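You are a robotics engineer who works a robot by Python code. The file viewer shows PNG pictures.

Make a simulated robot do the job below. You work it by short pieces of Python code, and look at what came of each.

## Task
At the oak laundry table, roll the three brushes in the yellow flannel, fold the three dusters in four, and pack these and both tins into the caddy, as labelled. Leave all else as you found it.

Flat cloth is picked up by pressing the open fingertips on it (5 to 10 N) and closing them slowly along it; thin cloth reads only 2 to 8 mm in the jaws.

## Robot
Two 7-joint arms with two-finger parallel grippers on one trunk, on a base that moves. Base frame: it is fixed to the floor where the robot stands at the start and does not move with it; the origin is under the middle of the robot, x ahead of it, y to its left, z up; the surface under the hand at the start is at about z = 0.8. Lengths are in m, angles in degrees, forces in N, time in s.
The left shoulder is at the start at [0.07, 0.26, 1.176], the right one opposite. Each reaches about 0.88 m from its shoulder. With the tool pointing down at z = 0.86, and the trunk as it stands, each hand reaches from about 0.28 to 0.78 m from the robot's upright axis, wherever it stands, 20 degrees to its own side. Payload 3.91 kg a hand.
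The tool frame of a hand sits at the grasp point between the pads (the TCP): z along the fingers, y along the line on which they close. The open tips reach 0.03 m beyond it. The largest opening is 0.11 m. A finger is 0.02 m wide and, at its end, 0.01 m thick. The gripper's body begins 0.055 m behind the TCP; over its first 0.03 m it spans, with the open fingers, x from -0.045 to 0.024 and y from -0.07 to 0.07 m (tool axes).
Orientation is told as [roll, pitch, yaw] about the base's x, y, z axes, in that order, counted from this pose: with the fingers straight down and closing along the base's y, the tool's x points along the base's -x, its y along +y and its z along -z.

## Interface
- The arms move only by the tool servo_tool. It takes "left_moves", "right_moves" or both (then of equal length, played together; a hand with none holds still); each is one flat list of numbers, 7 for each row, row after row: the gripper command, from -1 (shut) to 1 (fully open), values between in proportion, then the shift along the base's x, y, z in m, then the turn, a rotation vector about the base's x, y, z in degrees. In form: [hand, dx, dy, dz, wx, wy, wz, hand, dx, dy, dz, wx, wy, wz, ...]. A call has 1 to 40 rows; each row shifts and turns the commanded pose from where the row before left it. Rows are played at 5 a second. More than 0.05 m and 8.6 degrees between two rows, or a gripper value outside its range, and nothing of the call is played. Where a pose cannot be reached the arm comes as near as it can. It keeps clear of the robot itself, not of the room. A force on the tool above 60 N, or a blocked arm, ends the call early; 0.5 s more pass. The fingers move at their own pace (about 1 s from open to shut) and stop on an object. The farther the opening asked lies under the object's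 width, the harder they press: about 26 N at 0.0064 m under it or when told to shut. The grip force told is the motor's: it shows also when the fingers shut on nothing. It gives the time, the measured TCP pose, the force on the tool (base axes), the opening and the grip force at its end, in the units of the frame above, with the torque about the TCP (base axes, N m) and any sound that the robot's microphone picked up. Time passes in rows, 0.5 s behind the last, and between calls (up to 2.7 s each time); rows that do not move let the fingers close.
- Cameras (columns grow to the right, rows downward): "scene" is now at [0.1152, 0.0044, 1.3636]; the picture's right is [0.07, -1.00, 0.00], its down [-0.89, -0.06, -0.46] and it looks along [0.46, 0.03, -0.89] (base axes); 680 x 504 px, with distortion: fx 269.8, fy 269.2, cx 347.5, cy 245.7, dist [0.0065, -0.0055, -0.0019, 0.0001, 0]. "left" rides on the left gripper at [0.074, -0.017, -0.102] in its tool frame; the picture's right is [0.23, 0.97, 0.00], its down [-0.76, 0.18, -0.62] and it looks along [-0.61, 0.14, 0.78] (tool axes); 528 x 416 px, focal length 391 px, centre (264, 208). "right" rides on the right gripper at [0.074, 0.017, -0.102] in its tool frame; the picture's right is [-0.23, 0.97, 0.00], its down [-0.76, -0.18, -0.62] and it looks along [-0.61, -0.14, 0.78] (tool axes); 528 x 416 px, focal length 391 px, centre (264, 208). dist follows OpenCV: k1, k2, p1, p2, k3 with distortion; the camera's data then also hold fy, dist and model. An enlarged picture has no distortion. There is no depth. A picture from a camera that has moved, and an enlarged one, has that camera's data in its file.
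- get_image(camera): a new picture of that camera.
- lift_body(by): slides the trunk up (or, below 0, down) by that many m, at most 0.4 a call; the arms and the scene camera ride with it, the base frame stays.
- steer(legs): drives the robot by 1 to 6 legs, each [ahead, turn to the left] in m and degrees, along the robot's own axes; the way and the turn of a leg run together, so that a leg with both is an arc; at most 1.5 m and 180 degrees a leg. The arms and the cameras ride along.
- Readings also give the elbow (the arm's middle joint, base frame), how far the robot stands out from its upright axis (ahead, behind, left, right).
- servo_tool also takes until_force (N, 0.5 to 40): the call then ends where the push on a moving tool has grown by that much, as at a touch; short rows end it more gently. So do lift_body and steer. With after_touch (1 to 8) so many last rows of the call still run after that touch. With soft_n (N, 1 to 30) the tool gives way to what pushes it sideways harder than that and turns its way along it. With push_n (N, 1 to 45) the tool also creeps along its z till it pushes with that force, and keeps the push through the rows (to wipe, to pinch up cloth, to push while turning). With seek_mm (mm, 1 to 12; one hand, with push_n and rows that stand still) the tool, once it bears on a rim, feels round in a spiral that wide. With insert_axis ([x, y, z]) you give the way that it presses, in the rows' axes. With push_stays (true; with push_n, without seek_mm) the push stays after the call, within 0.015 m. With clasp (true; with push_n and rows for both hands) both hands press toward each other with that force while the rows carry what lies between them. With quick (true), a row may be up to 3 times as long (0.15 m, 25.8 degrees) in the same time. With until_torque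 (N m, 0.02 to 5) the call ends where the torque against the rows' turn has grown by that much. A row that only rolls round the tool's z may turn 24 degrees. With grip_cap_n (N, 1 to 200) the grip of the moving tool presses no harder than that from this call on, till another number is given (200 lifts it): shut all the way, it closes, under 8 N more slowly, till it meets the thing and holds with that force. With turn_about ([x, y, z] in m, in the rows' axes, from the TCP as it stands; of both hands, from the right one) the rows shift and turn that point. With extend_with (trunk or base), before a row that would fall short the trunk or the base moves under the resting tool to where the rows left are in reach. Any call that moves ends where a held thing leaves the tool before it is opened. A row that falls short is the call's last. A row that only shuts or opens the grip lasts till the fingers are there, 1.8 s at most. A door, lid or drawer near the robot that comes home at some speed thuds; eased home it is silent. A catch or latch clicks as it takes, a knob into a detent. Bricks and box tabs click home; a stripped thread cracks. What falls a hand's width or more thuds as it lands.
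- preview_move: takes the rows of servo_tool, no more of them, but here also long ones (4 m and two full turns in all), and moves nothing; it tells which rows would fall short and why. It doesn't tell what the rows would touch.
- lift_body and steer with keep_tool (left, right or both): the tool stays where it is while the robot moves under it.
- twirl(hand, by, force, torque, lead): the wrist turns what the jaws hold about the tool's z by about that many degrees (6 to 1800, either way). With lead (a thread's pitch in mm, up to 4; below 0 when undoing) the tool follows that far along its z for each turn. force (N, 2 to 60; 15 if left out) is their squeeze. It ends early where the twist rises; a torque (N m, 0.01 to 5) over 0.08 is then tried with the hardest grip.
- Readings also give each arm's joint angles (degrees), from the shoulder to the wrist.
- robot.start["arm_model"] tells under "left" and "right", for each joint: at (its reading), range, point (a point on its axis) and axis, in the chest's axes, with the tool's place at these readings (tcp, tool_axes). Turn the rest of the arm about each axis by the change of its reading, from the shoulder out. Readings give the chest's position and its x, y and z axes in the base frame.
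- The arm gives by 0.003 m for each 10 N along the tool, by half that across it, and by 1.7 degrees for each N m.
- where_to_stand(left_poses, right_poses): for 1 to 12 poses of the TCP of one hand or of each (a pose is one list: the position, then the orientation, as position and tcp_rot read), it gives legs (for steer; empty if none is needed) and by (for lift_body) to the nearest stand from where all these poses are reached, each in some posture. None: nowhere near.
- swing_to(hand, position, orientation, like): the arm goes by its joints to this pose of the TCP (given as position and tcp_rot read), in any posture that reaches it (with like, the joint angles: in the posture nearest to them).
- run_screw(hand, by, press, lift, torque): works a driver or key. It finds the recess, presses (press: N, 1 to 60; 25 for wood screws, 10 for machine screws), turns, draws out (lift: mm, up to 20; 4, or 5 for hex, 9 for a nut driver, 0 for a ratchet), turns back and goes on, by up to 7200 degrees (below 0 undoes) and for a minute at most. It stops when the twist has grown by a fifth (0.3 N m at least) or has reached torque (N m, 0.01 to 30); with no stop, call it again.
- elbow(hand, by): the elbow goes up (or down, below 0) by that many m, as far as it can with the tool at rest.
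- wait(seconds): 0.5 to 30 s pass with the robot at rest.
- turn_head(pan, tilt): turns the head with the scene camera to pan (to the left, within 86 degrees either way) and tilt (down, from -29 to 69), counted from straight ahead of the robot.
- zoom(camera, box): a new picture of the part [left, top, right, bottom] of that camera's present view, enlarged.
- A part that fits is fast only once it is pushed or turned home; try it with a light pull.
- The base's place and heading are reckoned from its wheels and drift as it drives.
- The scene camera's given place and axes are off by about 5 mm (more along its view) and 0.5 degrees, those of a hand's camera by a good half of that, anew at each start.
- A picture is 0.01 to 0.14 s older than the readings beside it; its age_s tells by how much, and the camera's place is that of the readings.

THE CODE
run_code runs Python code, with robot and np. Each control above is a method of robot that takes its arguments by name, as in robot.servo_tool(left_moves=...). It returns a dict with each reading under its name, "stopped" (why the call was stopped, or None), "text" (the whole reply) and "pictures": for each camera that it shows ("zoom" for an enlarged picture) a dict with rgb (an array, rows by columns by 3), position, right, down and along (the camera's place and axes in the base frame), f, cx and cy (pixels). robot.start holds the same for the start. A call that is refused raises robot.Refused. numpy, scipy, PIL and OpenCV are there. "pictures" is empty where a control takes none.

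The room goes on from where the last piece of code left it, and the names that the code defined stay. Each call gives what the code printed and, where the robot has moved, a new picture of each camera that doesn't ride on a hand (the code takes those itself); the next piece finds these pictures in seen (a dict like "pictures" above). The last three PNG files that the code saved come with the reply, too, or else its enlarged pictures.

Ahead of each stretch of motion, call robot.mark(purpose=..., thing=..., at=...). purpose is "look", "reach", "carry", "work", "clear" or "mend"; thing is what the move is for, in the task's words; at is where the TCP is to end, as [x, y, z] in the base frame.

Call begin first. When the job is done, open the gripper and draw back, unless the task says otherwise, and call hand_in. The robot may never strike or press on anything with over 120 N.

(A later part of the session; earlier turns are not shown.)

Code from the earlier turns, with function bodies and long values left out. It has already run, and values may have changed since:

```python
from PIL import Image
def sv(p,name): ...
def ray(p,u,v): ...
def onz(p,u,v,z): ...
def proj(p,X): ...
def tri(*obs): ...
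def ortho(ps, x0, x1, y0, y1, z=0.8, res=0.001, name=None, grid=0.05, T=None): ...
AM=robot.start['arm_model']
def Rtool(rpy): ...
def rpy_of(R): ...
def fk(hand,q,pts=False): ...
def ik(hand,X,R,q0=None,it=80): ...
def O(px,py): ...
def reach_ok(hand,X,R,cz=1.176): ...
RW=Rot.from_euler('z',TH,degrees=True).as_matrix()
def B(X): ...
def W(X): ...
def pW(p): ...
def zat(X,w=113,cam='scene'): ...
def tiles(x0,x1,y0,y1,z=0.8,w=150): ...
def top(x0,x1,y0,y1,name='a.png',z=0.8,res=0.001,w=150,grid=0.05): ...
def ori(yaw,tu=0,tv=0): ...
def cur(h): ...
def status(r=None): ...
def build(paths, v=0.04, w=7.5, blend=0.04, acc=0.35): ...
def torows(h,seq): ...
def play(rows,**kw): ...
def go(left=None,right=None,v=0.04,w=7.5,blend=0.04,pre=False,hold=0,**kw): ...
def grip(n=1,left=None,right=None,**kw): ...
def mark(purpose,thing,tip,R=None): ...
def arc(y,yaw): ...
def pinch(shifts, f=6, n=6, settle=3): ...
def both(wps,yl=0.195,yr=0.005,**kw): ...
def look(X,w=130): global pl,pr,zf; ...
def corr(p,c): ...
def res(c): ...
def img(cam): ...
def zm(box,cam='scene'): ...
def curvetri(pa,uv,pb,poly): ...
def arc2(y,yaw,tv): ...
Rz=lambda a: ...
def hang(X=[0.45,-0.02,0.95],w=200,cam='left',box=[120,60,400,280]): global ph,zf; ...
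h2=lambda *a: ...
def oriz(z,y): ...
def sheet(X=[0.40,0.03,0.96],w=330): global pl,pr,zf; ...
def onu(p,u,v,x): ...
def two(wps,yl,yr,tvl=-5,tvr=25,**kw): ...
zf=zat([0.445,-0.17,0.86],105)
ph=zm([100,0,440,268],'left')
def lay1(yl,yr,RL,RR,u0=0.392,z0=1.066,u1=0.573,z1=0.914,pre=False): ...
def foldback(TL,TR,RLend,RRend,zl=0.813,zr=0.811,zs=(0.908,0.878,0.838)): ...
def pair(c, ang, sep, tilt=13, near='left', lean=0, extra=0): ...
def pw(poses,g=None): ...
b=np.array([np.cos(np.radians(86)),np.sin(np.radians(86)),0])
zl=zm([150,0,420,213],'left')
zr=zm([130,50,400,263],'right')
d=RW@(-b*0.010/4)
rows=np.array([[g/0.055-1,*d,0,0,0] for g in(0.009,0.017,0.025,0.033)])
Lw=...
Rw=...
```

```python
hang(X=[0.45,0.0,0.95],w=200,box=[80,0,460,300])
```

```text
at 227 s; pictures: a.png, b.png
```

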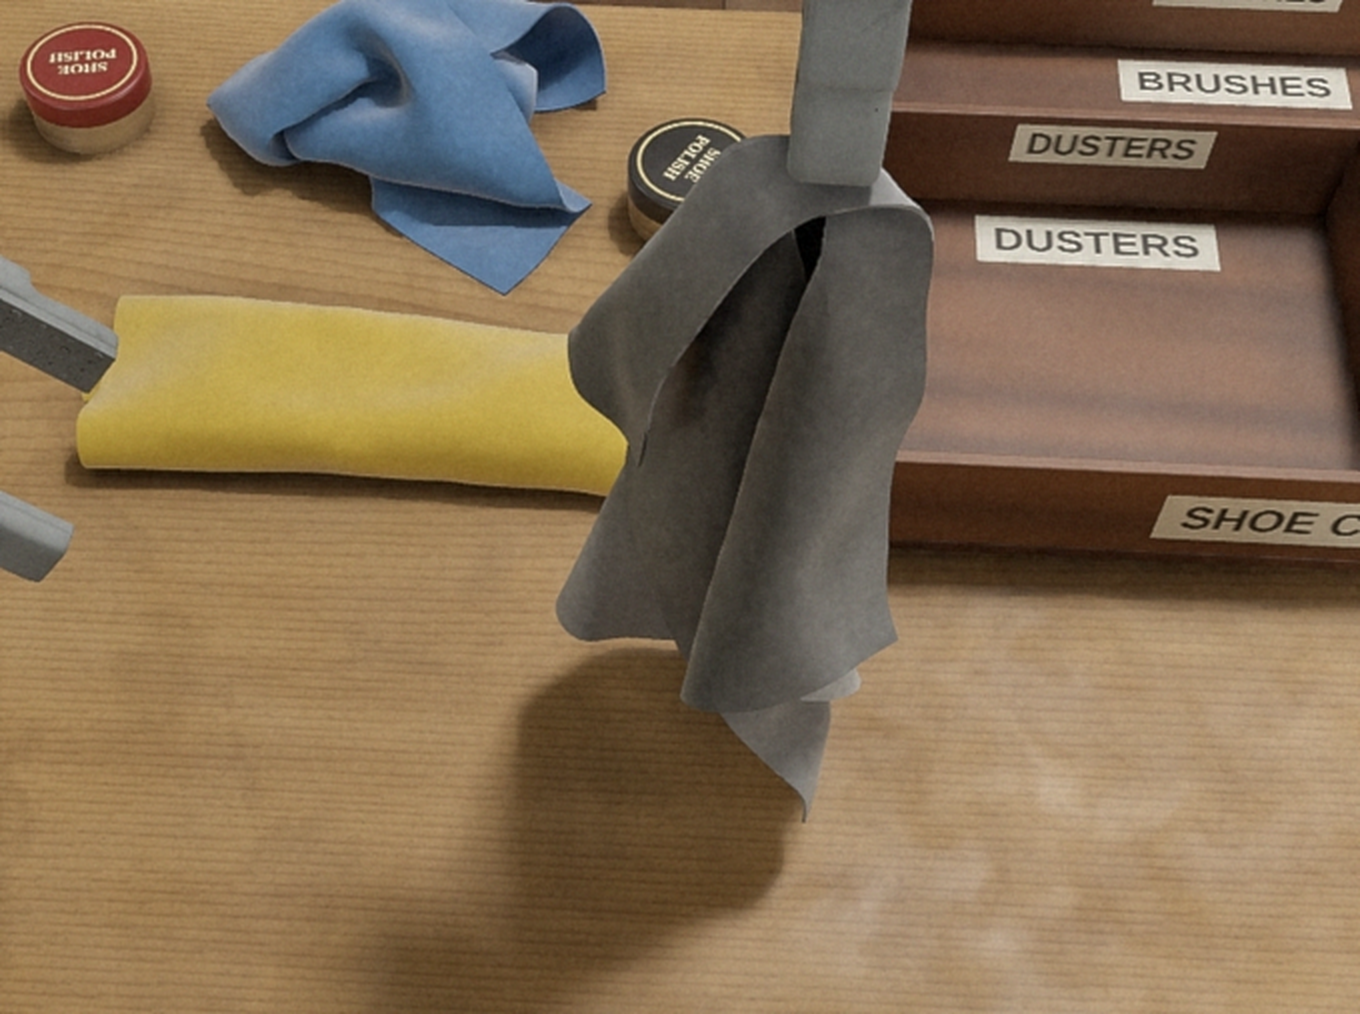

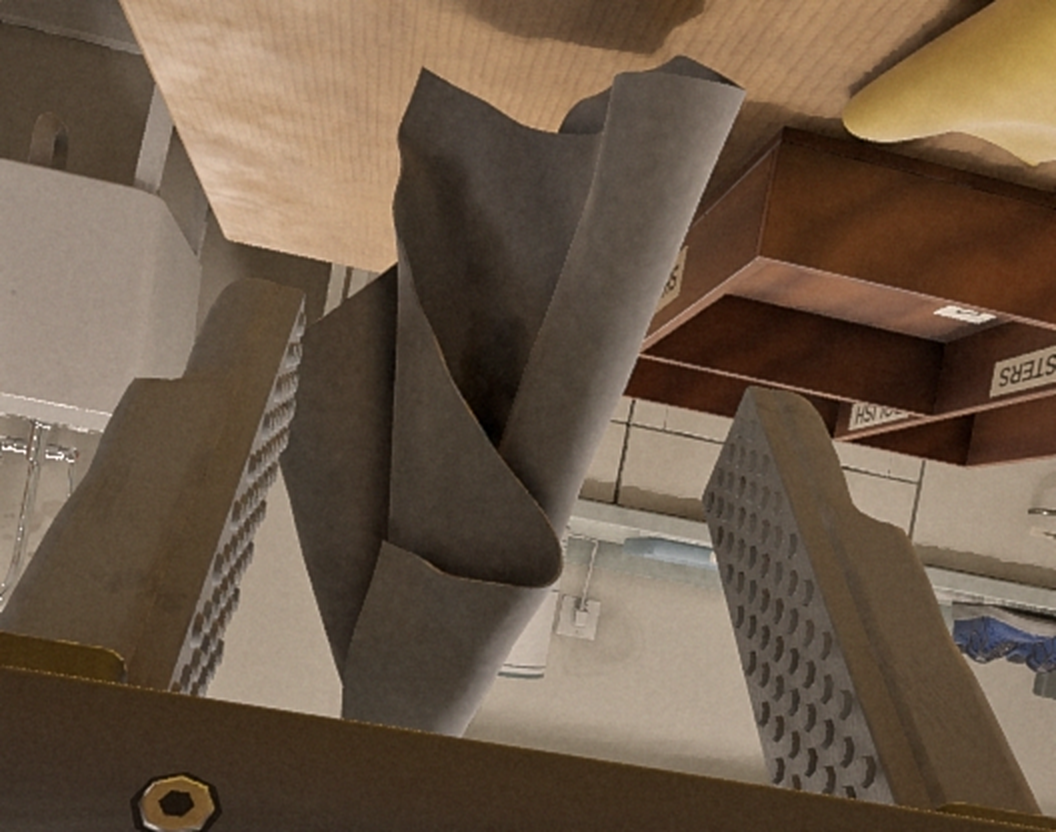

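```python
T=tri((zf,*h2(638,470)),(ph,*h2(385,541)));print('T',T)
bot=[h2(638,470),h2(625,435),h2(580,395),h2(568,350)]
for uv in[(440,572),(500,583),(550,580)]:print(curvetri(ph,h2(*uv),zf,bot))
for uv in[(365,620),(345,690)]:print(curvetri(ph,h2(*uv),zf,[h2(638,470),h2(660,385),h2(720,300),h2(790,228)]))
print('low',tri((zf,*h2(805,822)),(ph,*h2(424,67))))
s=img('scene')
for n,uv in dict(doorframe=(172,298),wallbase=(250,78)).items():print(n,onz(s,*uv,0.0))
zt=zat([0.45,-0.41,0.8],200);ortho(zt,0.28,0.6,-0.5,-0.3,z=0.8,res=0.0005,name='a.png',grid=0.02);
zt2=zat([0.45,0.49,0.8],220);ortho(zt2,0.28,0.7,0.38,0.58,z=0.8,res=0.0005,name='b.png',grid=0.02);
```

```text
T (array([0.4407, 0.0125, 0.9772]), [0.0014, 0.0014])
(array([0.4572, 0.0285, 0.9837]), np.float64(0.0001))
(array([0.473 , 0.0334, 0.9837]), np.float64(0.0001))
(array([0.4836, 0.0346, 0.9783]), np.float64(0.0063))
(array([0.4405, 0.0088, 1.0012]), np.float64(0.0003))
(array([0.4385, 0.0023, 1.0225]), np.float64(0.0))
low (array([ 0.4266, -0.0498,  0.8183]), [0.001, 0.001])
doorframe [0.4471 0.9536 0.    ]
wallbase [2.3418 0.9965 0.    ]
at 227 s; pictures: a.png, b.png
```

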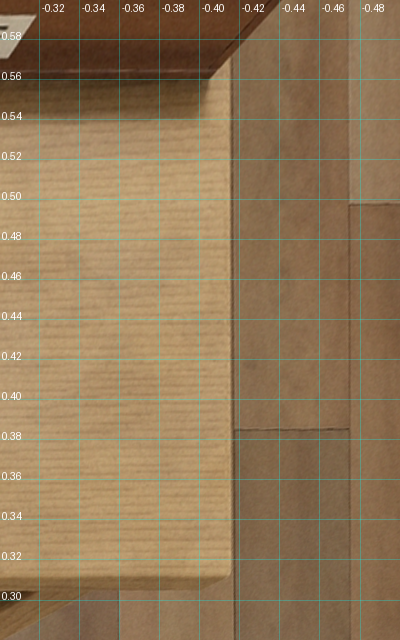

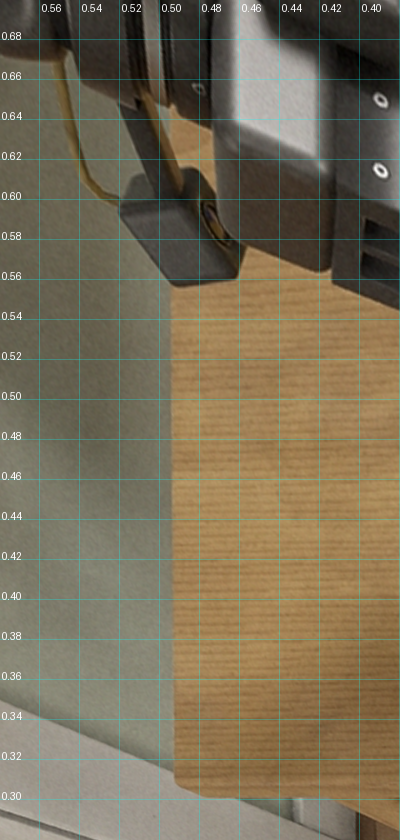

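```python
status()
```

```text
t 223.8 stopped None chest z 1.1744
left tip [0.4504 0.1699 0.9585] rpy [ -0.2 -52.2 -89.8] F [-0.8  1.3 -3.3] gap 0.0593 grip 0.1 q [93.7, 60.4, -101.9, 120.0, -34.6, 22.2, 67.7]
right tip [ 0.46   -0.0305  1.0674] rpy [-0.2  0.2 88. ] F [-0.1 -0.3  0. ] gap 0.0017 grip 26.7 q [128.9, 4.5, -107.6, 101.8, -67.9, 34.9, 100.3]
  > left joints allow a turn about the tool's z of: [240.0, -100.0]
  > right joints allow a turn about the tool's z of: [70.0, -290.0]
at 227 s; pictures: none, as the robot has not moved
```

```python
s=img('scene');Image.fromarray(s['rgb']).resize((1360,1008),Image.LANCZOS).save('c.png')
hang([0.45,-0.02,0.95],200,'left',[60,20,460,335])
```

```text
at 227 s; pictures: c.png, a.png, b.png
```

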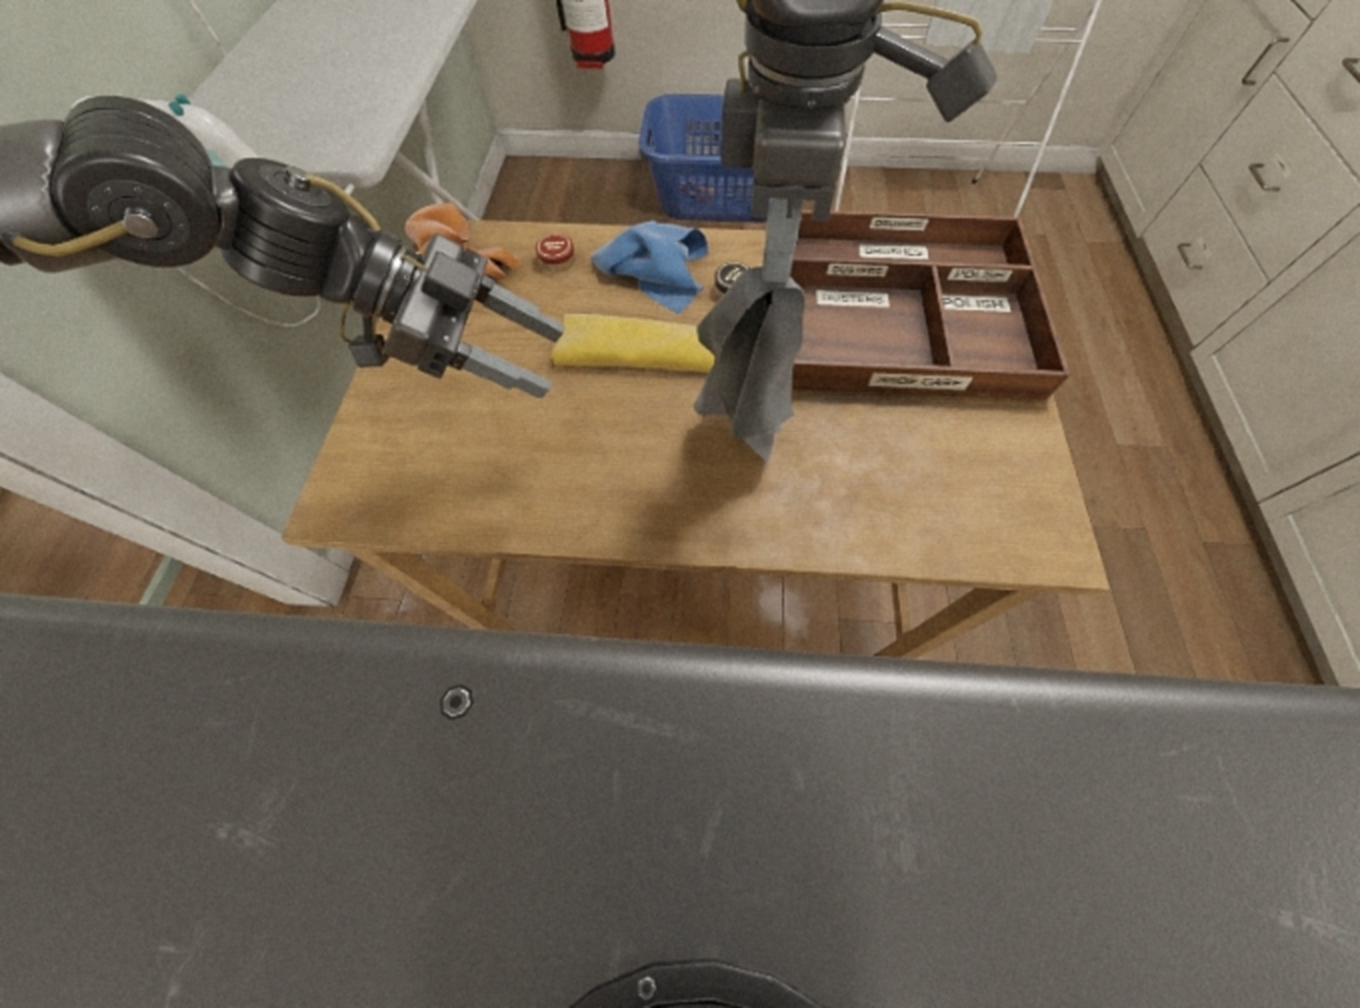

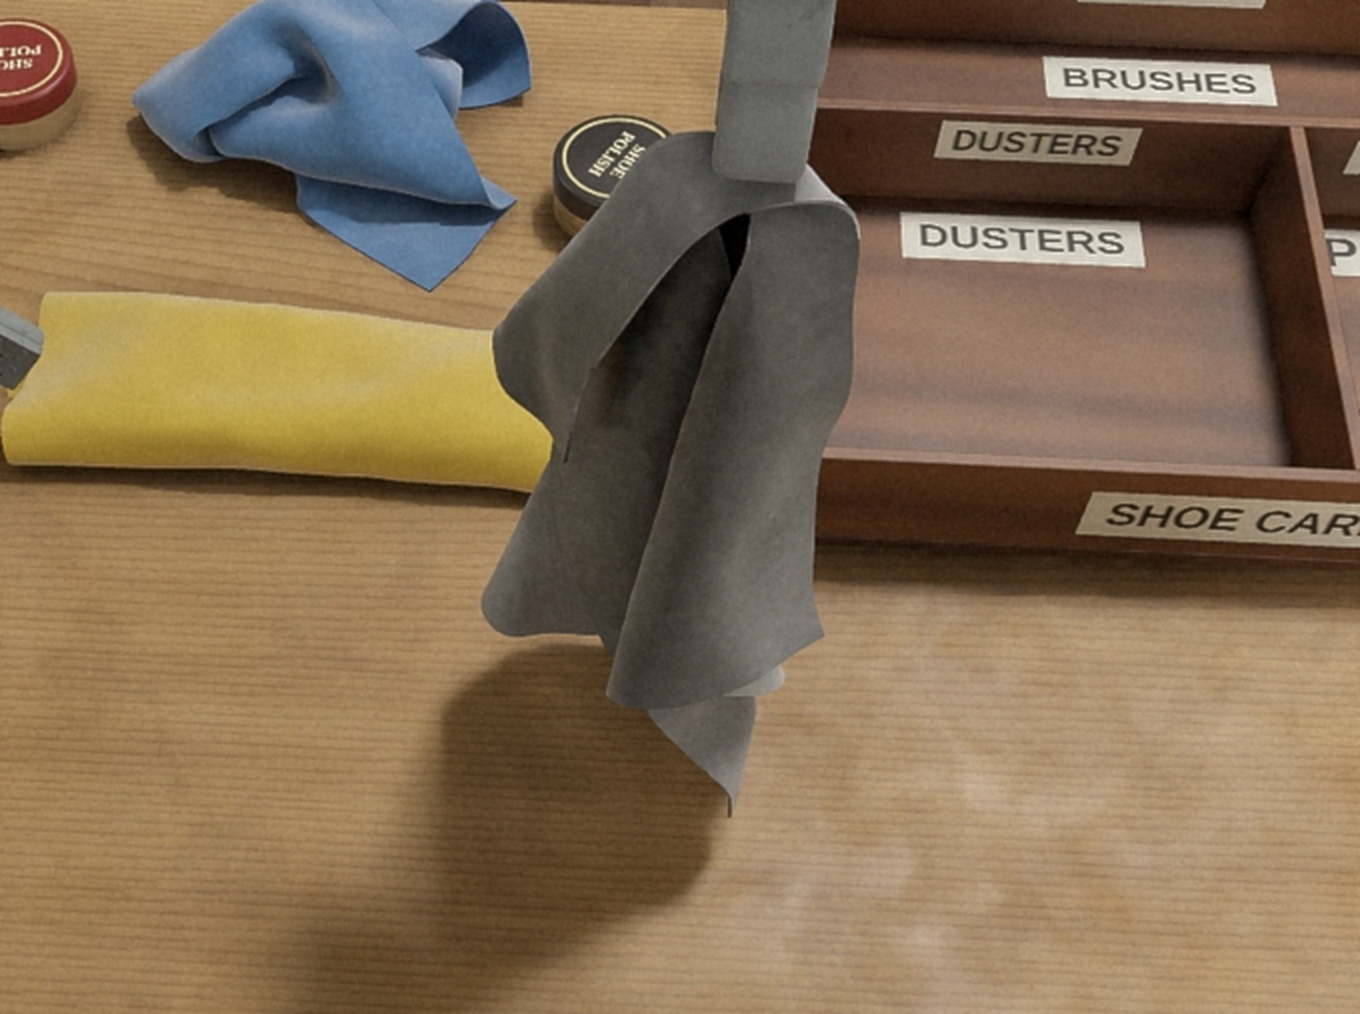

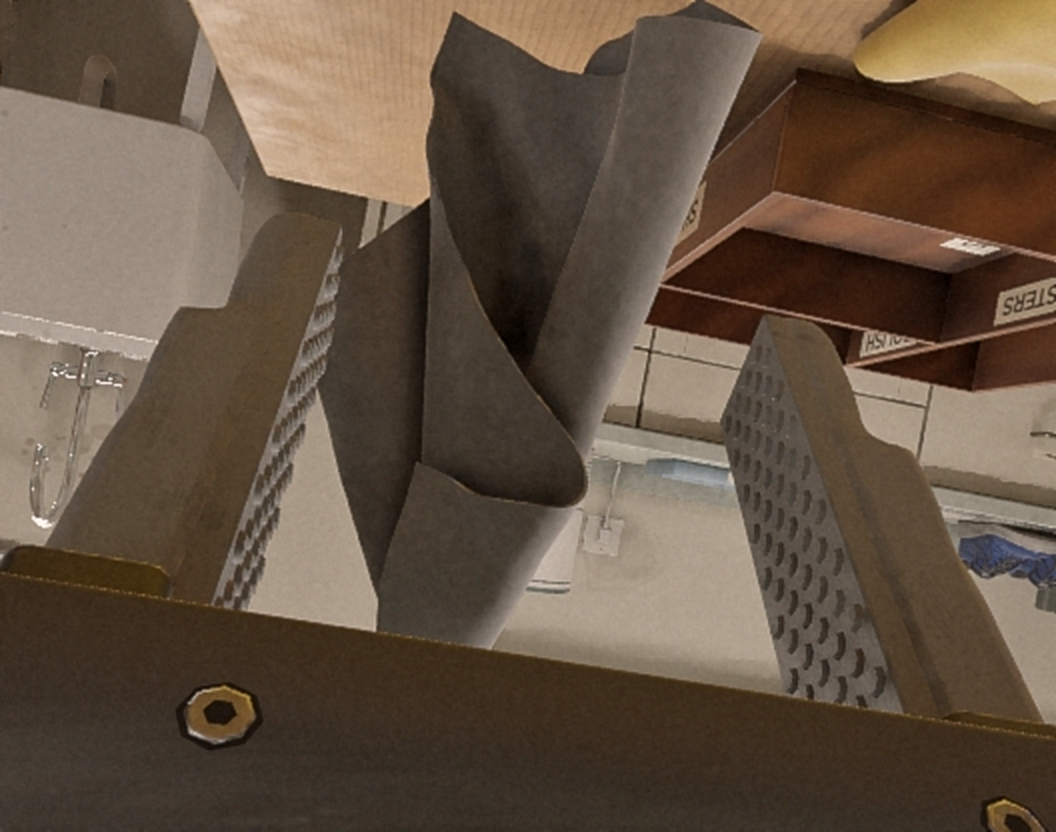

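```python
zf0=zf;ph0=ph
pr=img('right');Image.fromarray(pr['rgb']).resize((1056,832),Image.LANCZOS).save('a.png')
z2=zat([0.44,-0.05,0.90],90);Image.fromarray(z2['rgb']).resize((1360,1014),Image.LANCZOS).save('b.png')
print(tri((zf0,823/2,635/2),(ph0,343/2,255/2)))
```

```text
(array([ 0.4147, -0.0619,  0.9176]), [0.0139, 0.0139])
at 227 s; pictures: a.png, b.png
```

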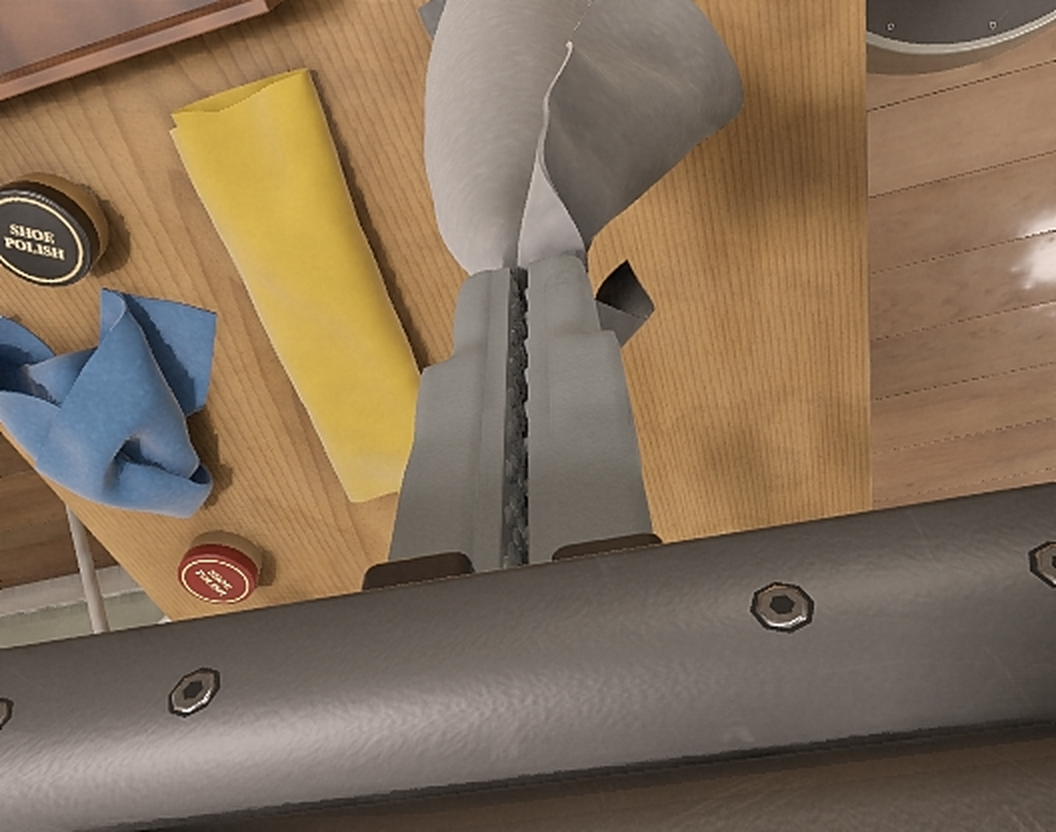

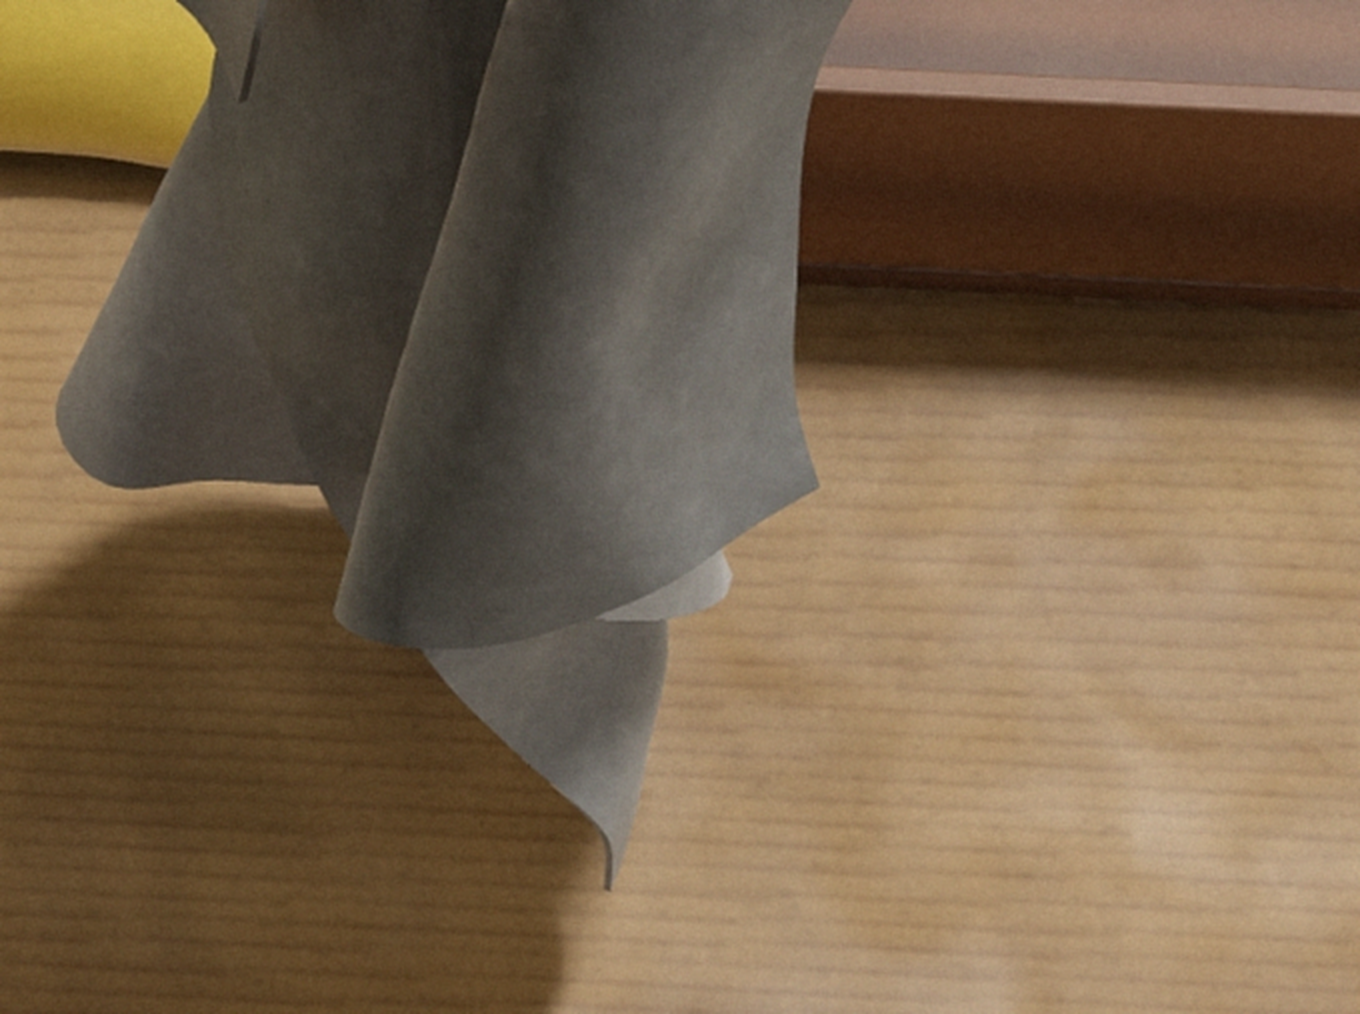

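```python
print(tri((z2,819/2,487/2),(pr,570/2,42/2)))
print(tri((z2,336/2,612/2),(ph0,343/2,255/2)))
print(tri((z2,336/2,612/2),(pr,743/2,100/2)))
for z in(0.87,0.89,0.91,0.93):
    X=onz(z2,819/2,487/2,z);print(X,proj(pr,X)*2,proj(ph0,X)*2)
print(tri((z2,610/2,890/2),(pr,626/2,260/2)))
```

```text
(array([ 0.4366, -0.0528,  0.9234]), [0.0151, 0.0151])
(array([ 0.4075, -0.0036,  0.9194]), [0.001, 0.001])
(array([ 0.3941, -0.0063,  0.9346]), [0.0037, 0.0037])
[ 0.4659 -0.0739  0.87  ] [[482.403 -78.297]] [[526.6328 196.0752]]
[ 0.4514 -0.0706  0.89  ] [[523.2858 -72.9724]] [[480.4272 237.6439]]
[ 0.4369 -0.0673  0.91  ] [[569.4656 -66.9578]] [[432.9323 280.3727]]
[ 0.4224 -0.0641  0.93  ] [[622.043 -60.11 ]] [[384.0932 324.3108]]
(array([ 0.4042, -0.006 ,  0.9357]), [0.0522, 0.0522])
at 227 s; pictures: none, as the robot has not moved
```

```python
mark('work','grey duster',[0.45,-0.005,1.125],ori(248))
r=go(right=[([0.455,-0.018,1.096],ori(168),0),([0.45,-0.005,1.125],ori(248),0)],w=8.2,hold=2)
status()
```

```text
t 232.0 stopped None chest z 1.1755
left tip [0.4507 0.1698 0.9583] rpy [ -0.2 -52.2 -89.7] F [-0.7  1.3 -3.3] gap 0.0593 grip 0.1 q [93.5, 60.4, -102.0, 119.9, -34.5, 22.1, 67.6]
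right tip [ 0.4512 -0.0044  1.1256] rpy [   0.3   -0.1 -112.1] F [-0.   0.1  0.1] gap 0.0017 grip 26.3 q [146.8, -3.1, -124.6, 98.9, -42.2, 50.3, -51.3]
  > right joints allow a turn about the tool's z of: [230.0, -130.0]
at 232 s; pictures: scene
```

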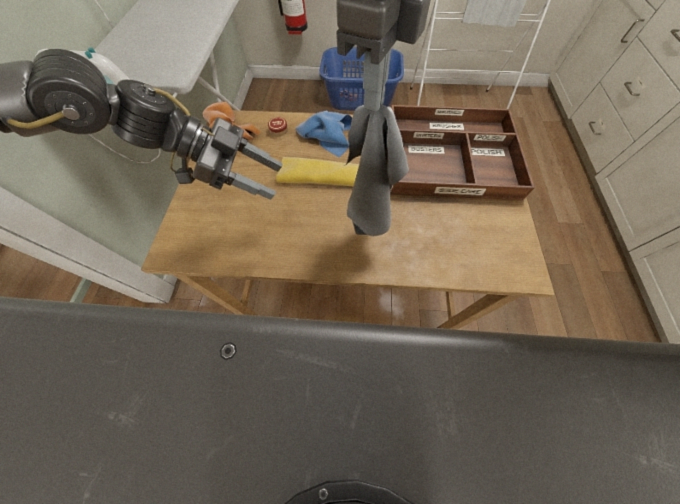

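```python
hang([0.45,0.02,1.0],200,'left',[60,20,460,335])
```

```text
at 234 s; pictures: a.png, b.png
```

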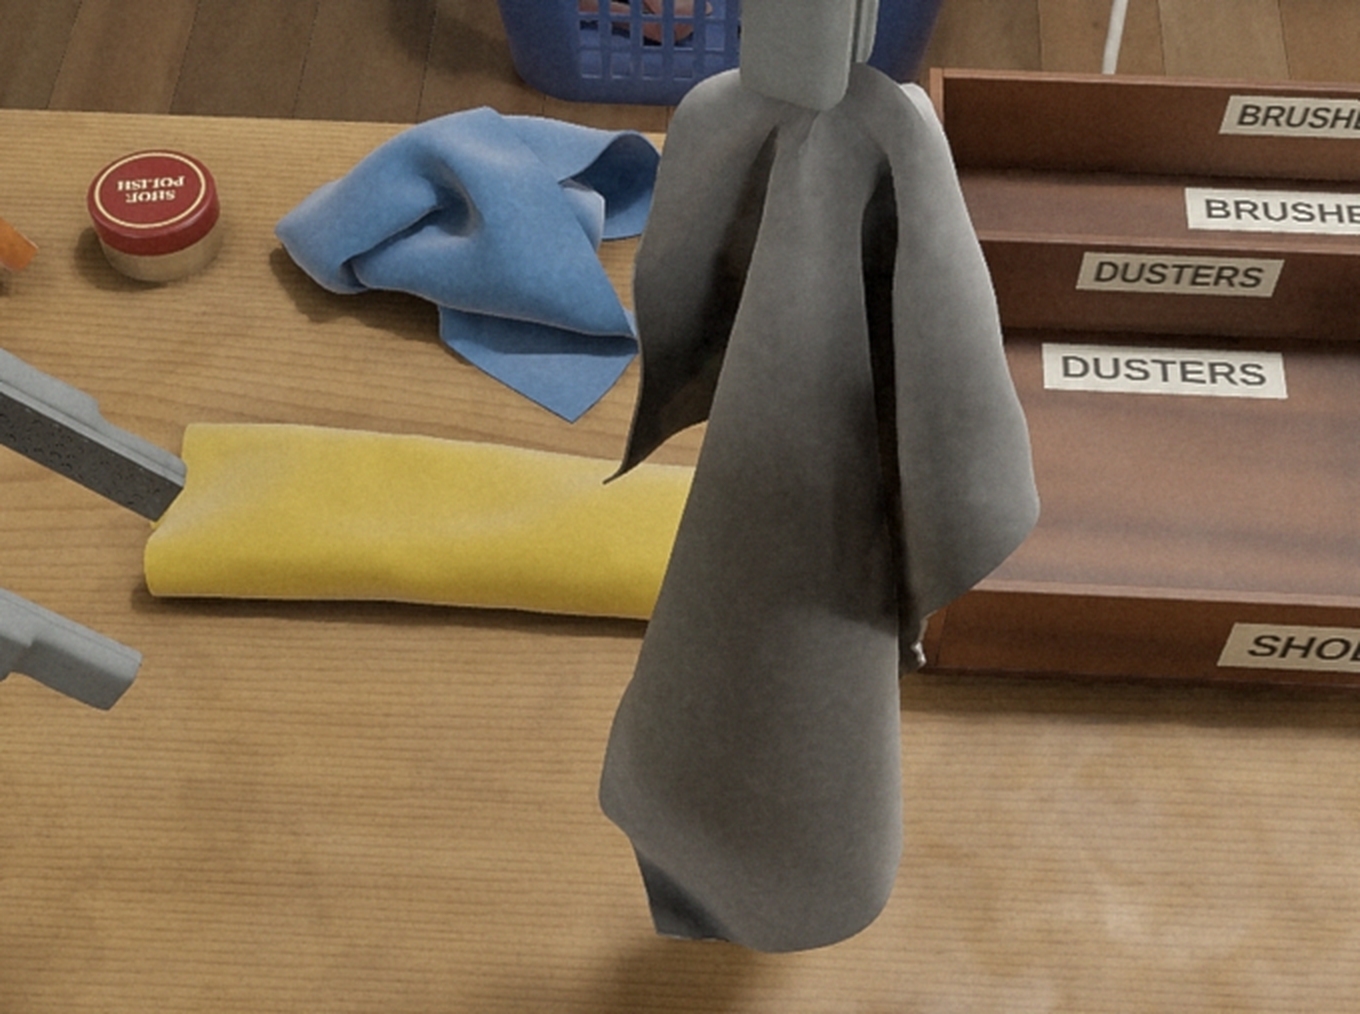

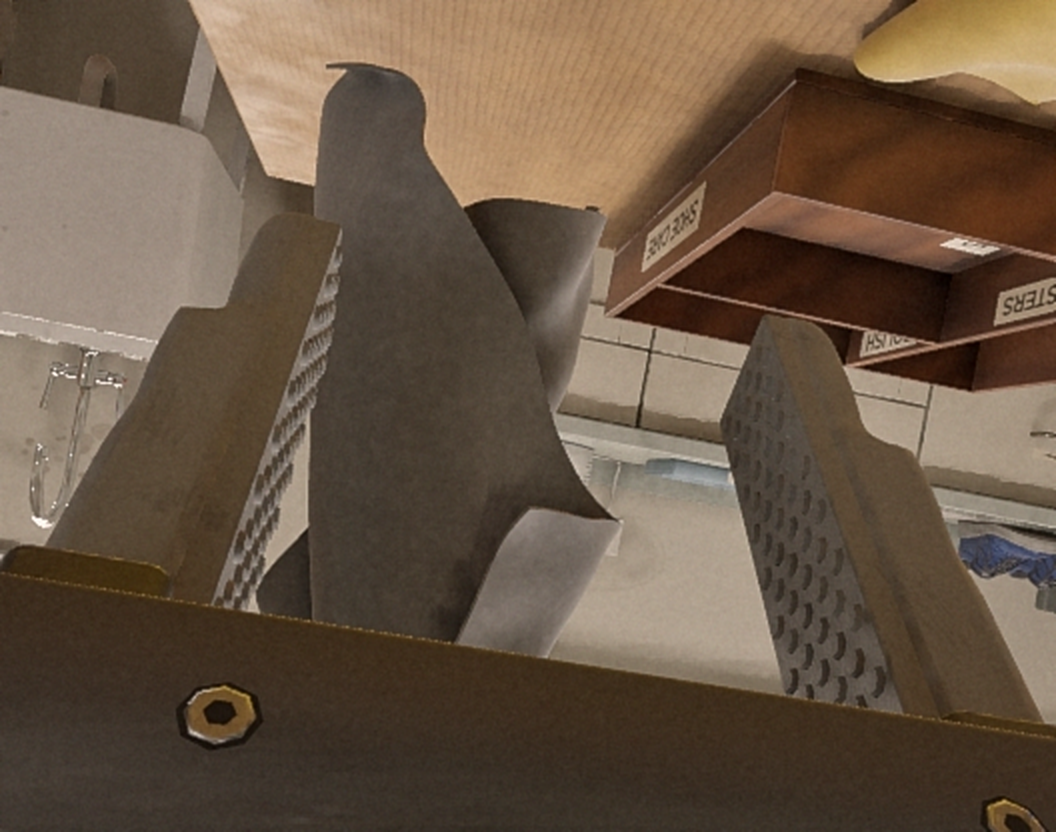

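```python
print(tri((zf,604/2,483/2),(ph,530/2,508/2)))
print(tri((zf,604/2,483/2),(ph,618/2,520/2)))
z2=zat([0.47,0.04,0.99],80);Image.fromarray(z2['rgb']).resize((1360,1014),Image.LANCZOS).save('a.png')
p2=zm([200,170,340,280],'left');Image.fromarray(p2['rgb']).resize((1056,832),Image.LANCZOS).save('b.png')
pr=img('right');Image.fromarray(pr['rgb']).resize((1056,832),Image.LANCZOS).save('c.png')
```

```text
(array([0.4722, 0.0423, 0.9845]), [0.0007, 0.0007])
(array([0.4899, 0.0449, 0.9777]), [0.009, 0.009])
at 234 s; pictures: a.png, b.png, c.png
```

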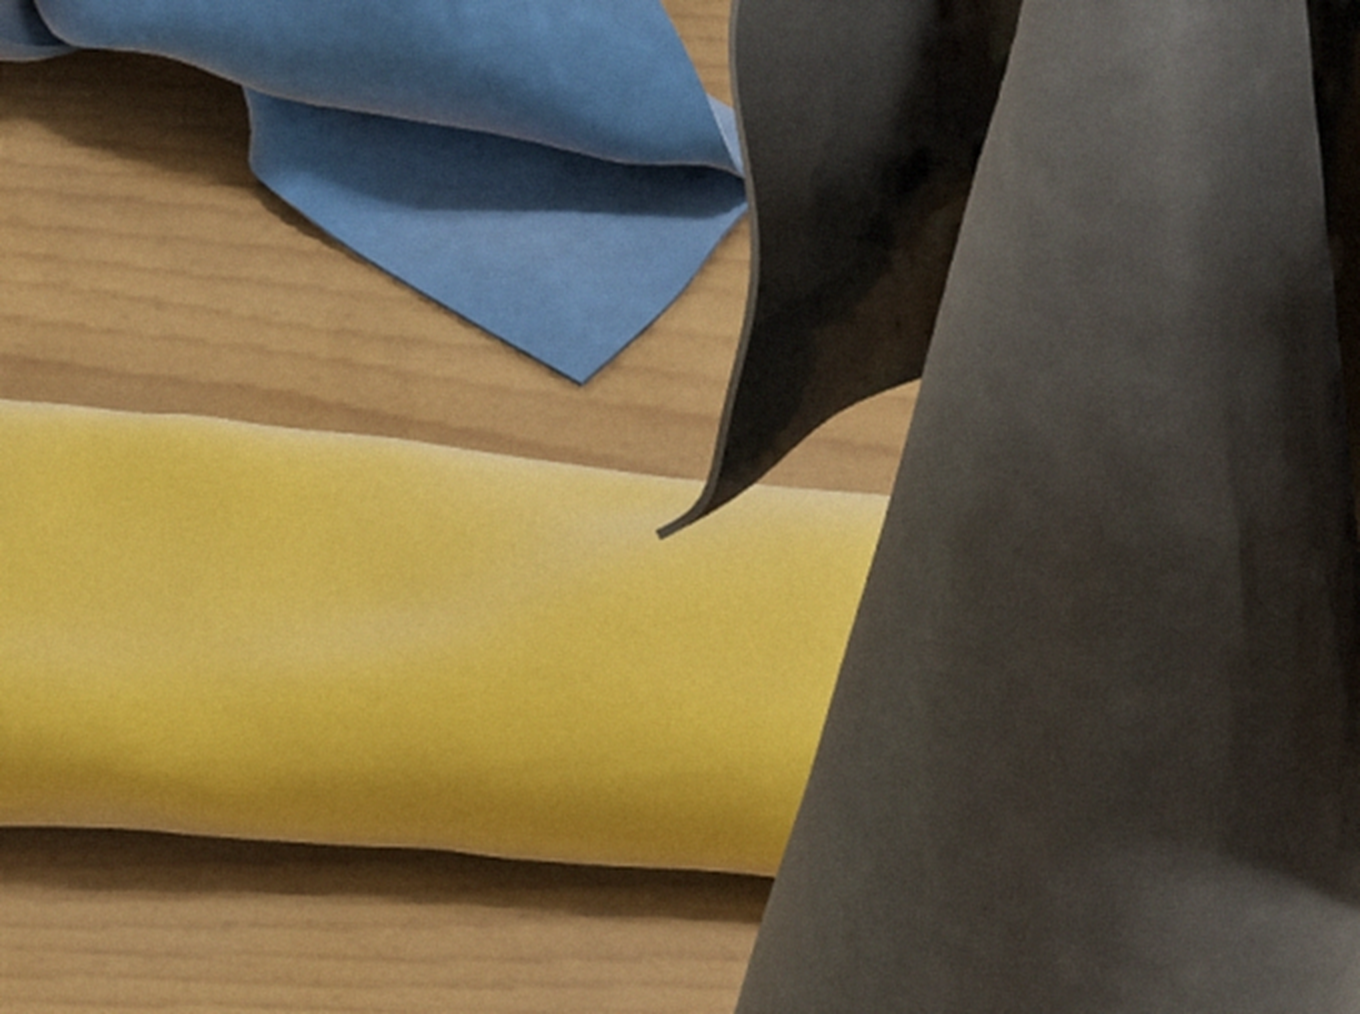

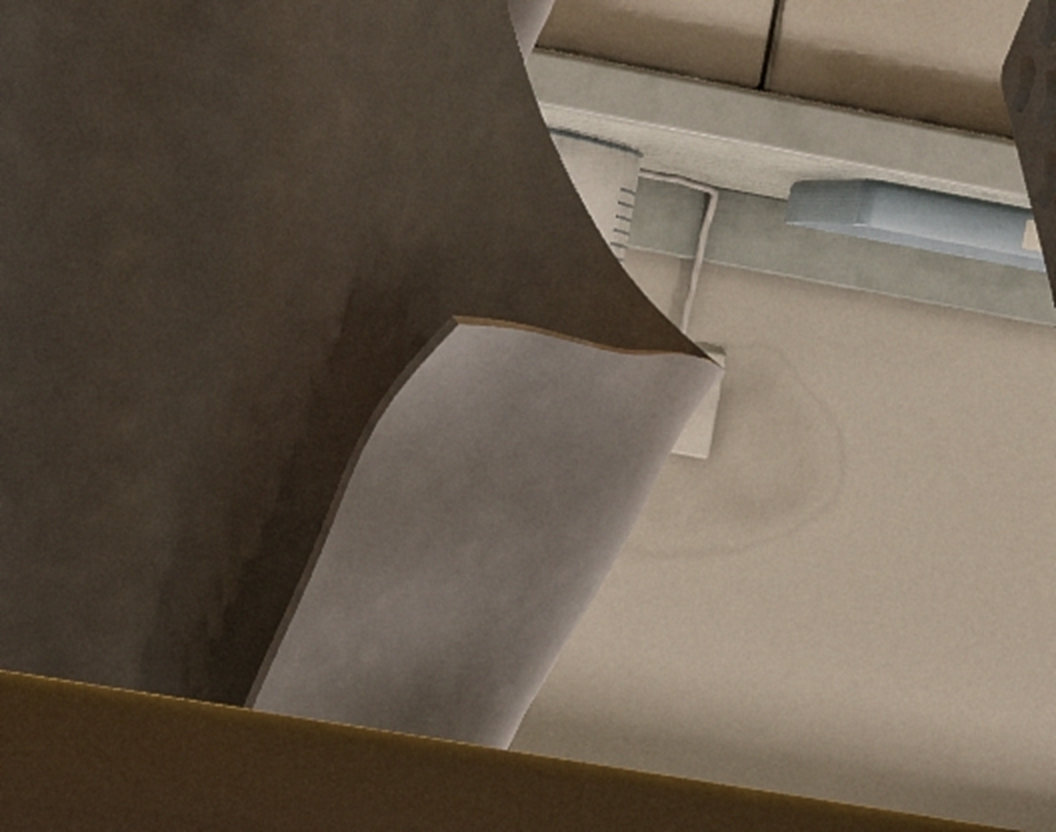

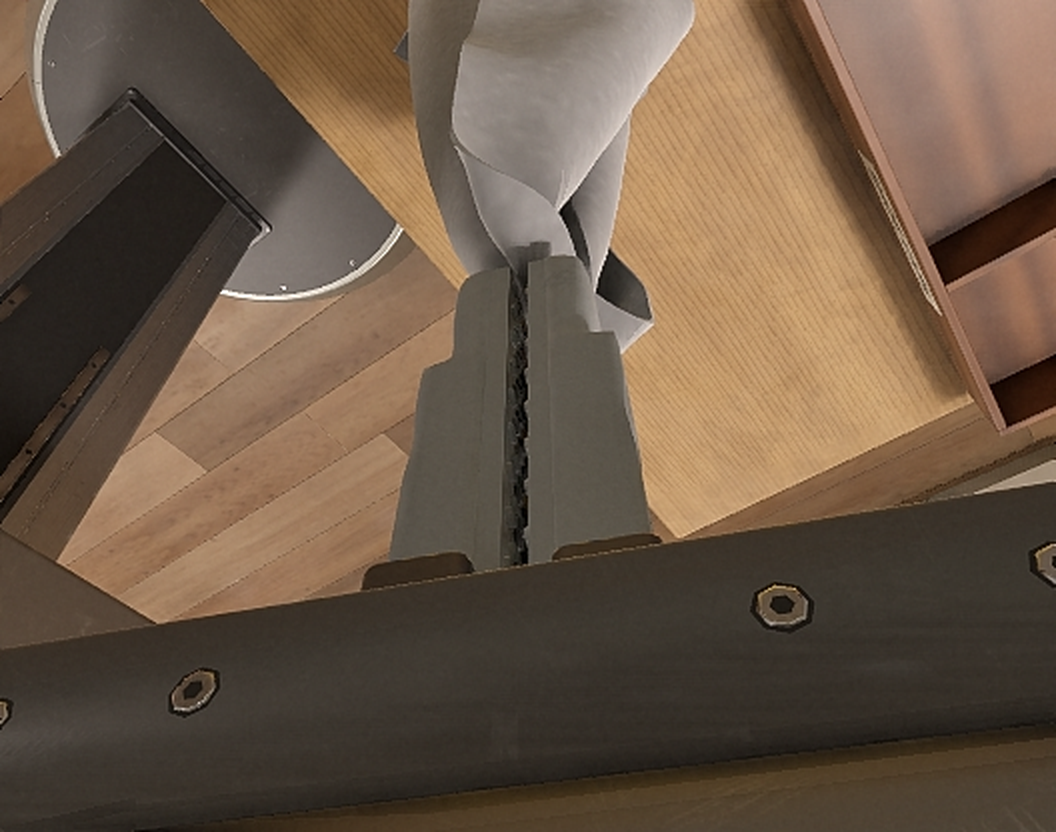

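```python
S,e=tri((z2,659/2,535/2),(p2,455/2,319/2));print(S,e)
low=np.array([(455,319),(520,328),(620,352),(690,354),(722,366)])/2
for uv in[(720,505),(780,458),(840,410),(915,380)]:print('low',curvetri(z2,np.array(uv)/2,p2,low))
ver=np.array([(455,319),(380,410),(330,520),(250,705)])/2
for uv in[(708,490),(735,380),(755,260)]:print('ver',curvetri(z2,np.array(uv)/2,p2,ver))
for uv in[(603,795),(780,950),(657,932)]:
    print(uv,curvetri(zf,np.array(uv)/2,ph,np.array([(328,66),(400,72),(425,110),(430,160),(470,215),(550,400),(615,520)])/2))
```

```text
[0.472  0.0424 0.9845] [0.0005, 0.0005]
low (array([0.4757, 0.036 , 0.9849]), np.float64(0.0))
low (array([0.4831, 0.0299, 0.9849]), np.float64(0.0001))
low (array([0.49  , 0.0237, 0.9853]), np.float64(0.0001))
low (array([0.4951, 0.0156, 0.9854]), np.float64(0.0))
ver (array([0.4674, 0.0366, 0.9956]), np.float64(0.0001))
ver (array([0.463 , 0.0333, 1.0156]), np.float64(0.0))
ver (array([0.4629, 0.0308, 1.0279]), np.float64(0.0056))
(603, 795) (array([0.429 , 0.041 , 0.8968]), np.float64(0.0001))
(780, 950) (array([ 0.3998, -0.0164,  0.859 ]), np.float64(0.0001))
(657, 932) (array([0.3962, 0.0219, 0.8736]), np.float64(0.0017))
at 234 s; pictures: none, as the robot has not moved
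```

```python
print(AM['left']['range'],AM['right']['range'])
def dirv(head,pitch):
    h,p=np.radians([head,pitch]);return np.array([np.cos(h)*np.cos(p),np.sin(h)*np.cos(p),-np.sin(p)])
d=dirv(-62,15);RL=oriz(d,[0.88,0.47,0.15])
Tg=np.array([0.4785,0.0245,0.992])
go(left=[(Tg-0.05*d,RL,0.026),(Tg,RL,0.024,0.015)],pre=True)
```

```text
[[-66.0, 170.0], [-23.0, 147.0], [-147.0, 147.0], [2.0, 144.0], [-84.0, 84.0], [-115.0, 115.0], [-172.0, 172.0]] [[-66.0, 170.0], [-23.0, 147.0], [-147.0, 147.0], [2.0, 144.0], [-84.0, 84.0], [-115.0, 115.0], [-172.0, 172.0]]
9 rows: every row is in reach
at 234 s; pictures: scene
```

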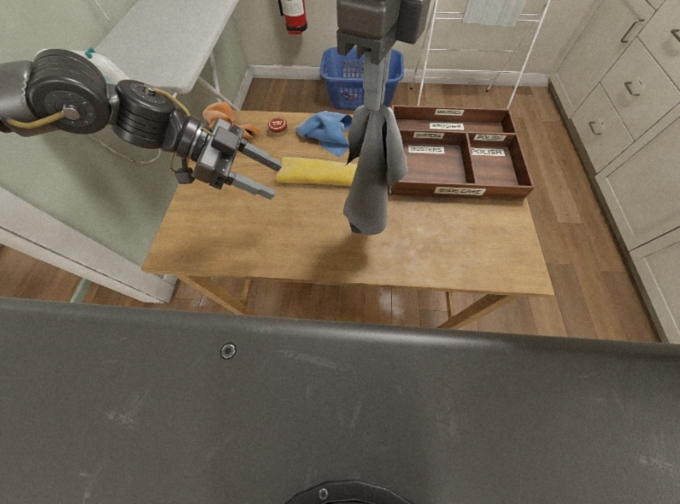

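```python
mark('reach','grey duster',Tg,RL)
r=go(left=[(Tg-0.05*d,RL,0.028),(Tg,RL,0.026,0.015)],hold=1)
status()
look([0.47,0.04,0.99],100)
```

```text
t 236.6 stopped None chest z 1.1752
left tip [0.4788 0.025  0.9918] rpy [ 28.3 -72.8 -91.4] F [-0.5  1.4 -3.6] gap 0.0277 grip 0.0 q [73.7, 47.1, -96.8, 132.7, -0.6, -26.3, 65.5]
right tip [ 0.4513 -0.0046  1.1256] rpy [   0.3   -0.1 -112.2] F [ 0.1 -0.2  0.2] gap 0.0017 grip 26.0 q [146.9, -3.1, -124.6, 98.9, -42.2, 50.4, -51.3]
  > left joints allow a turn about the tool's z of: [230.0, -100.0]
at 237 s; pictures: scene, a.png, b.png
```

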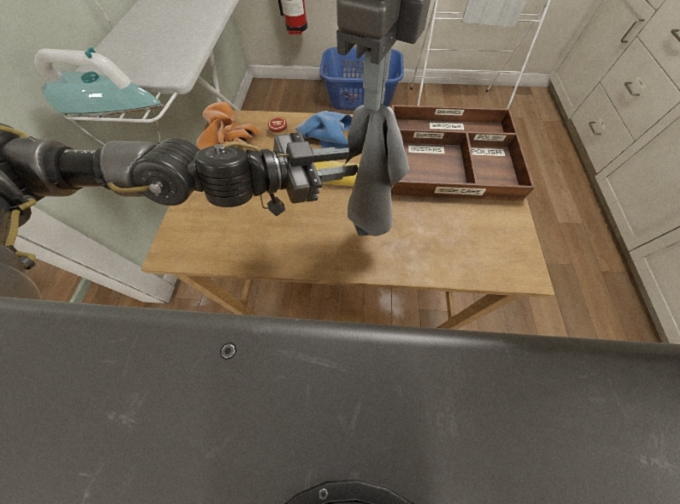

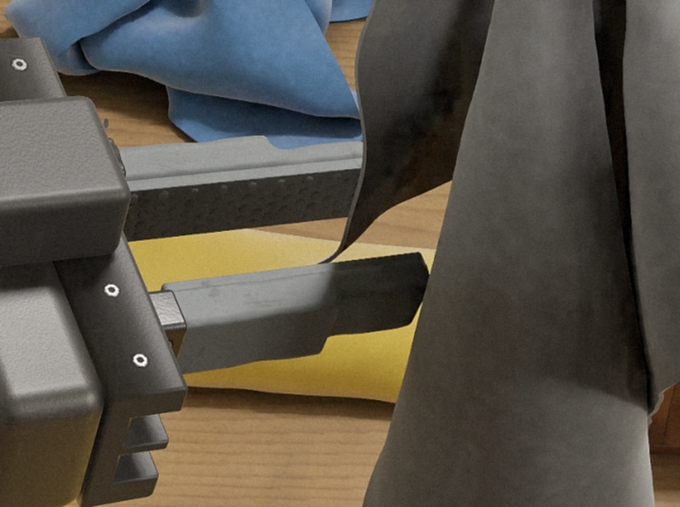

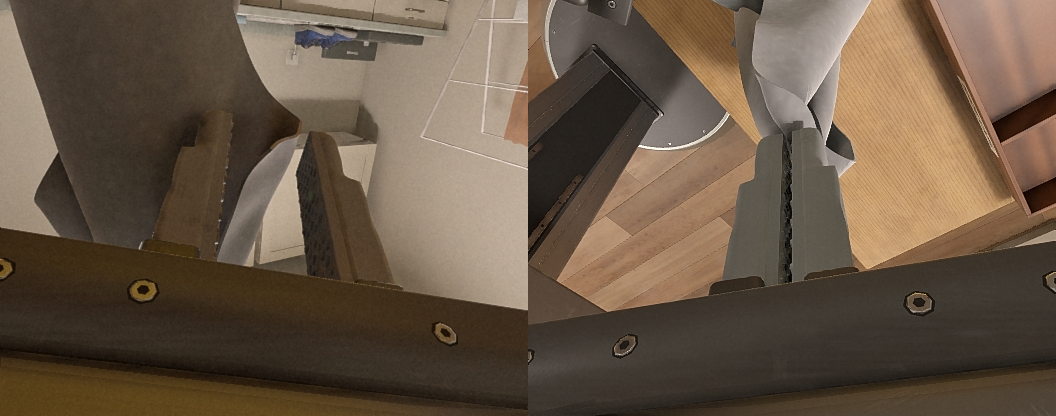

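```python
r=grip(2,left=0)
status()
look([0.47,0.04,0.99],100)
```

```text
t 238.2 stopped None chest z 1.1752
left tip [0.479  0.0251 0.9917] rpy [ 28.1 -72.9 -91.3] F [-0.4  1.4 -3.3] gap 0.0019 grip 25.8 q [73.7, 47.1, -96.8, 132.6, -0.7, -26.2, 65.6]
right tip [ 0.4512 -0.0044  1.1256] rpy [   0.3   -0.1 -112.2] F [ 0.  -0.1  0.2] gap 0.0017 grip 25.6 q [146.9, -3.1, -124.6, 98.9, -42.2, 50.4, -51.3]
  > left joints allow a turn about the tool's z of: [230.0, -100.0]
at 239 s; pictures: scene, a.png, b.png
```

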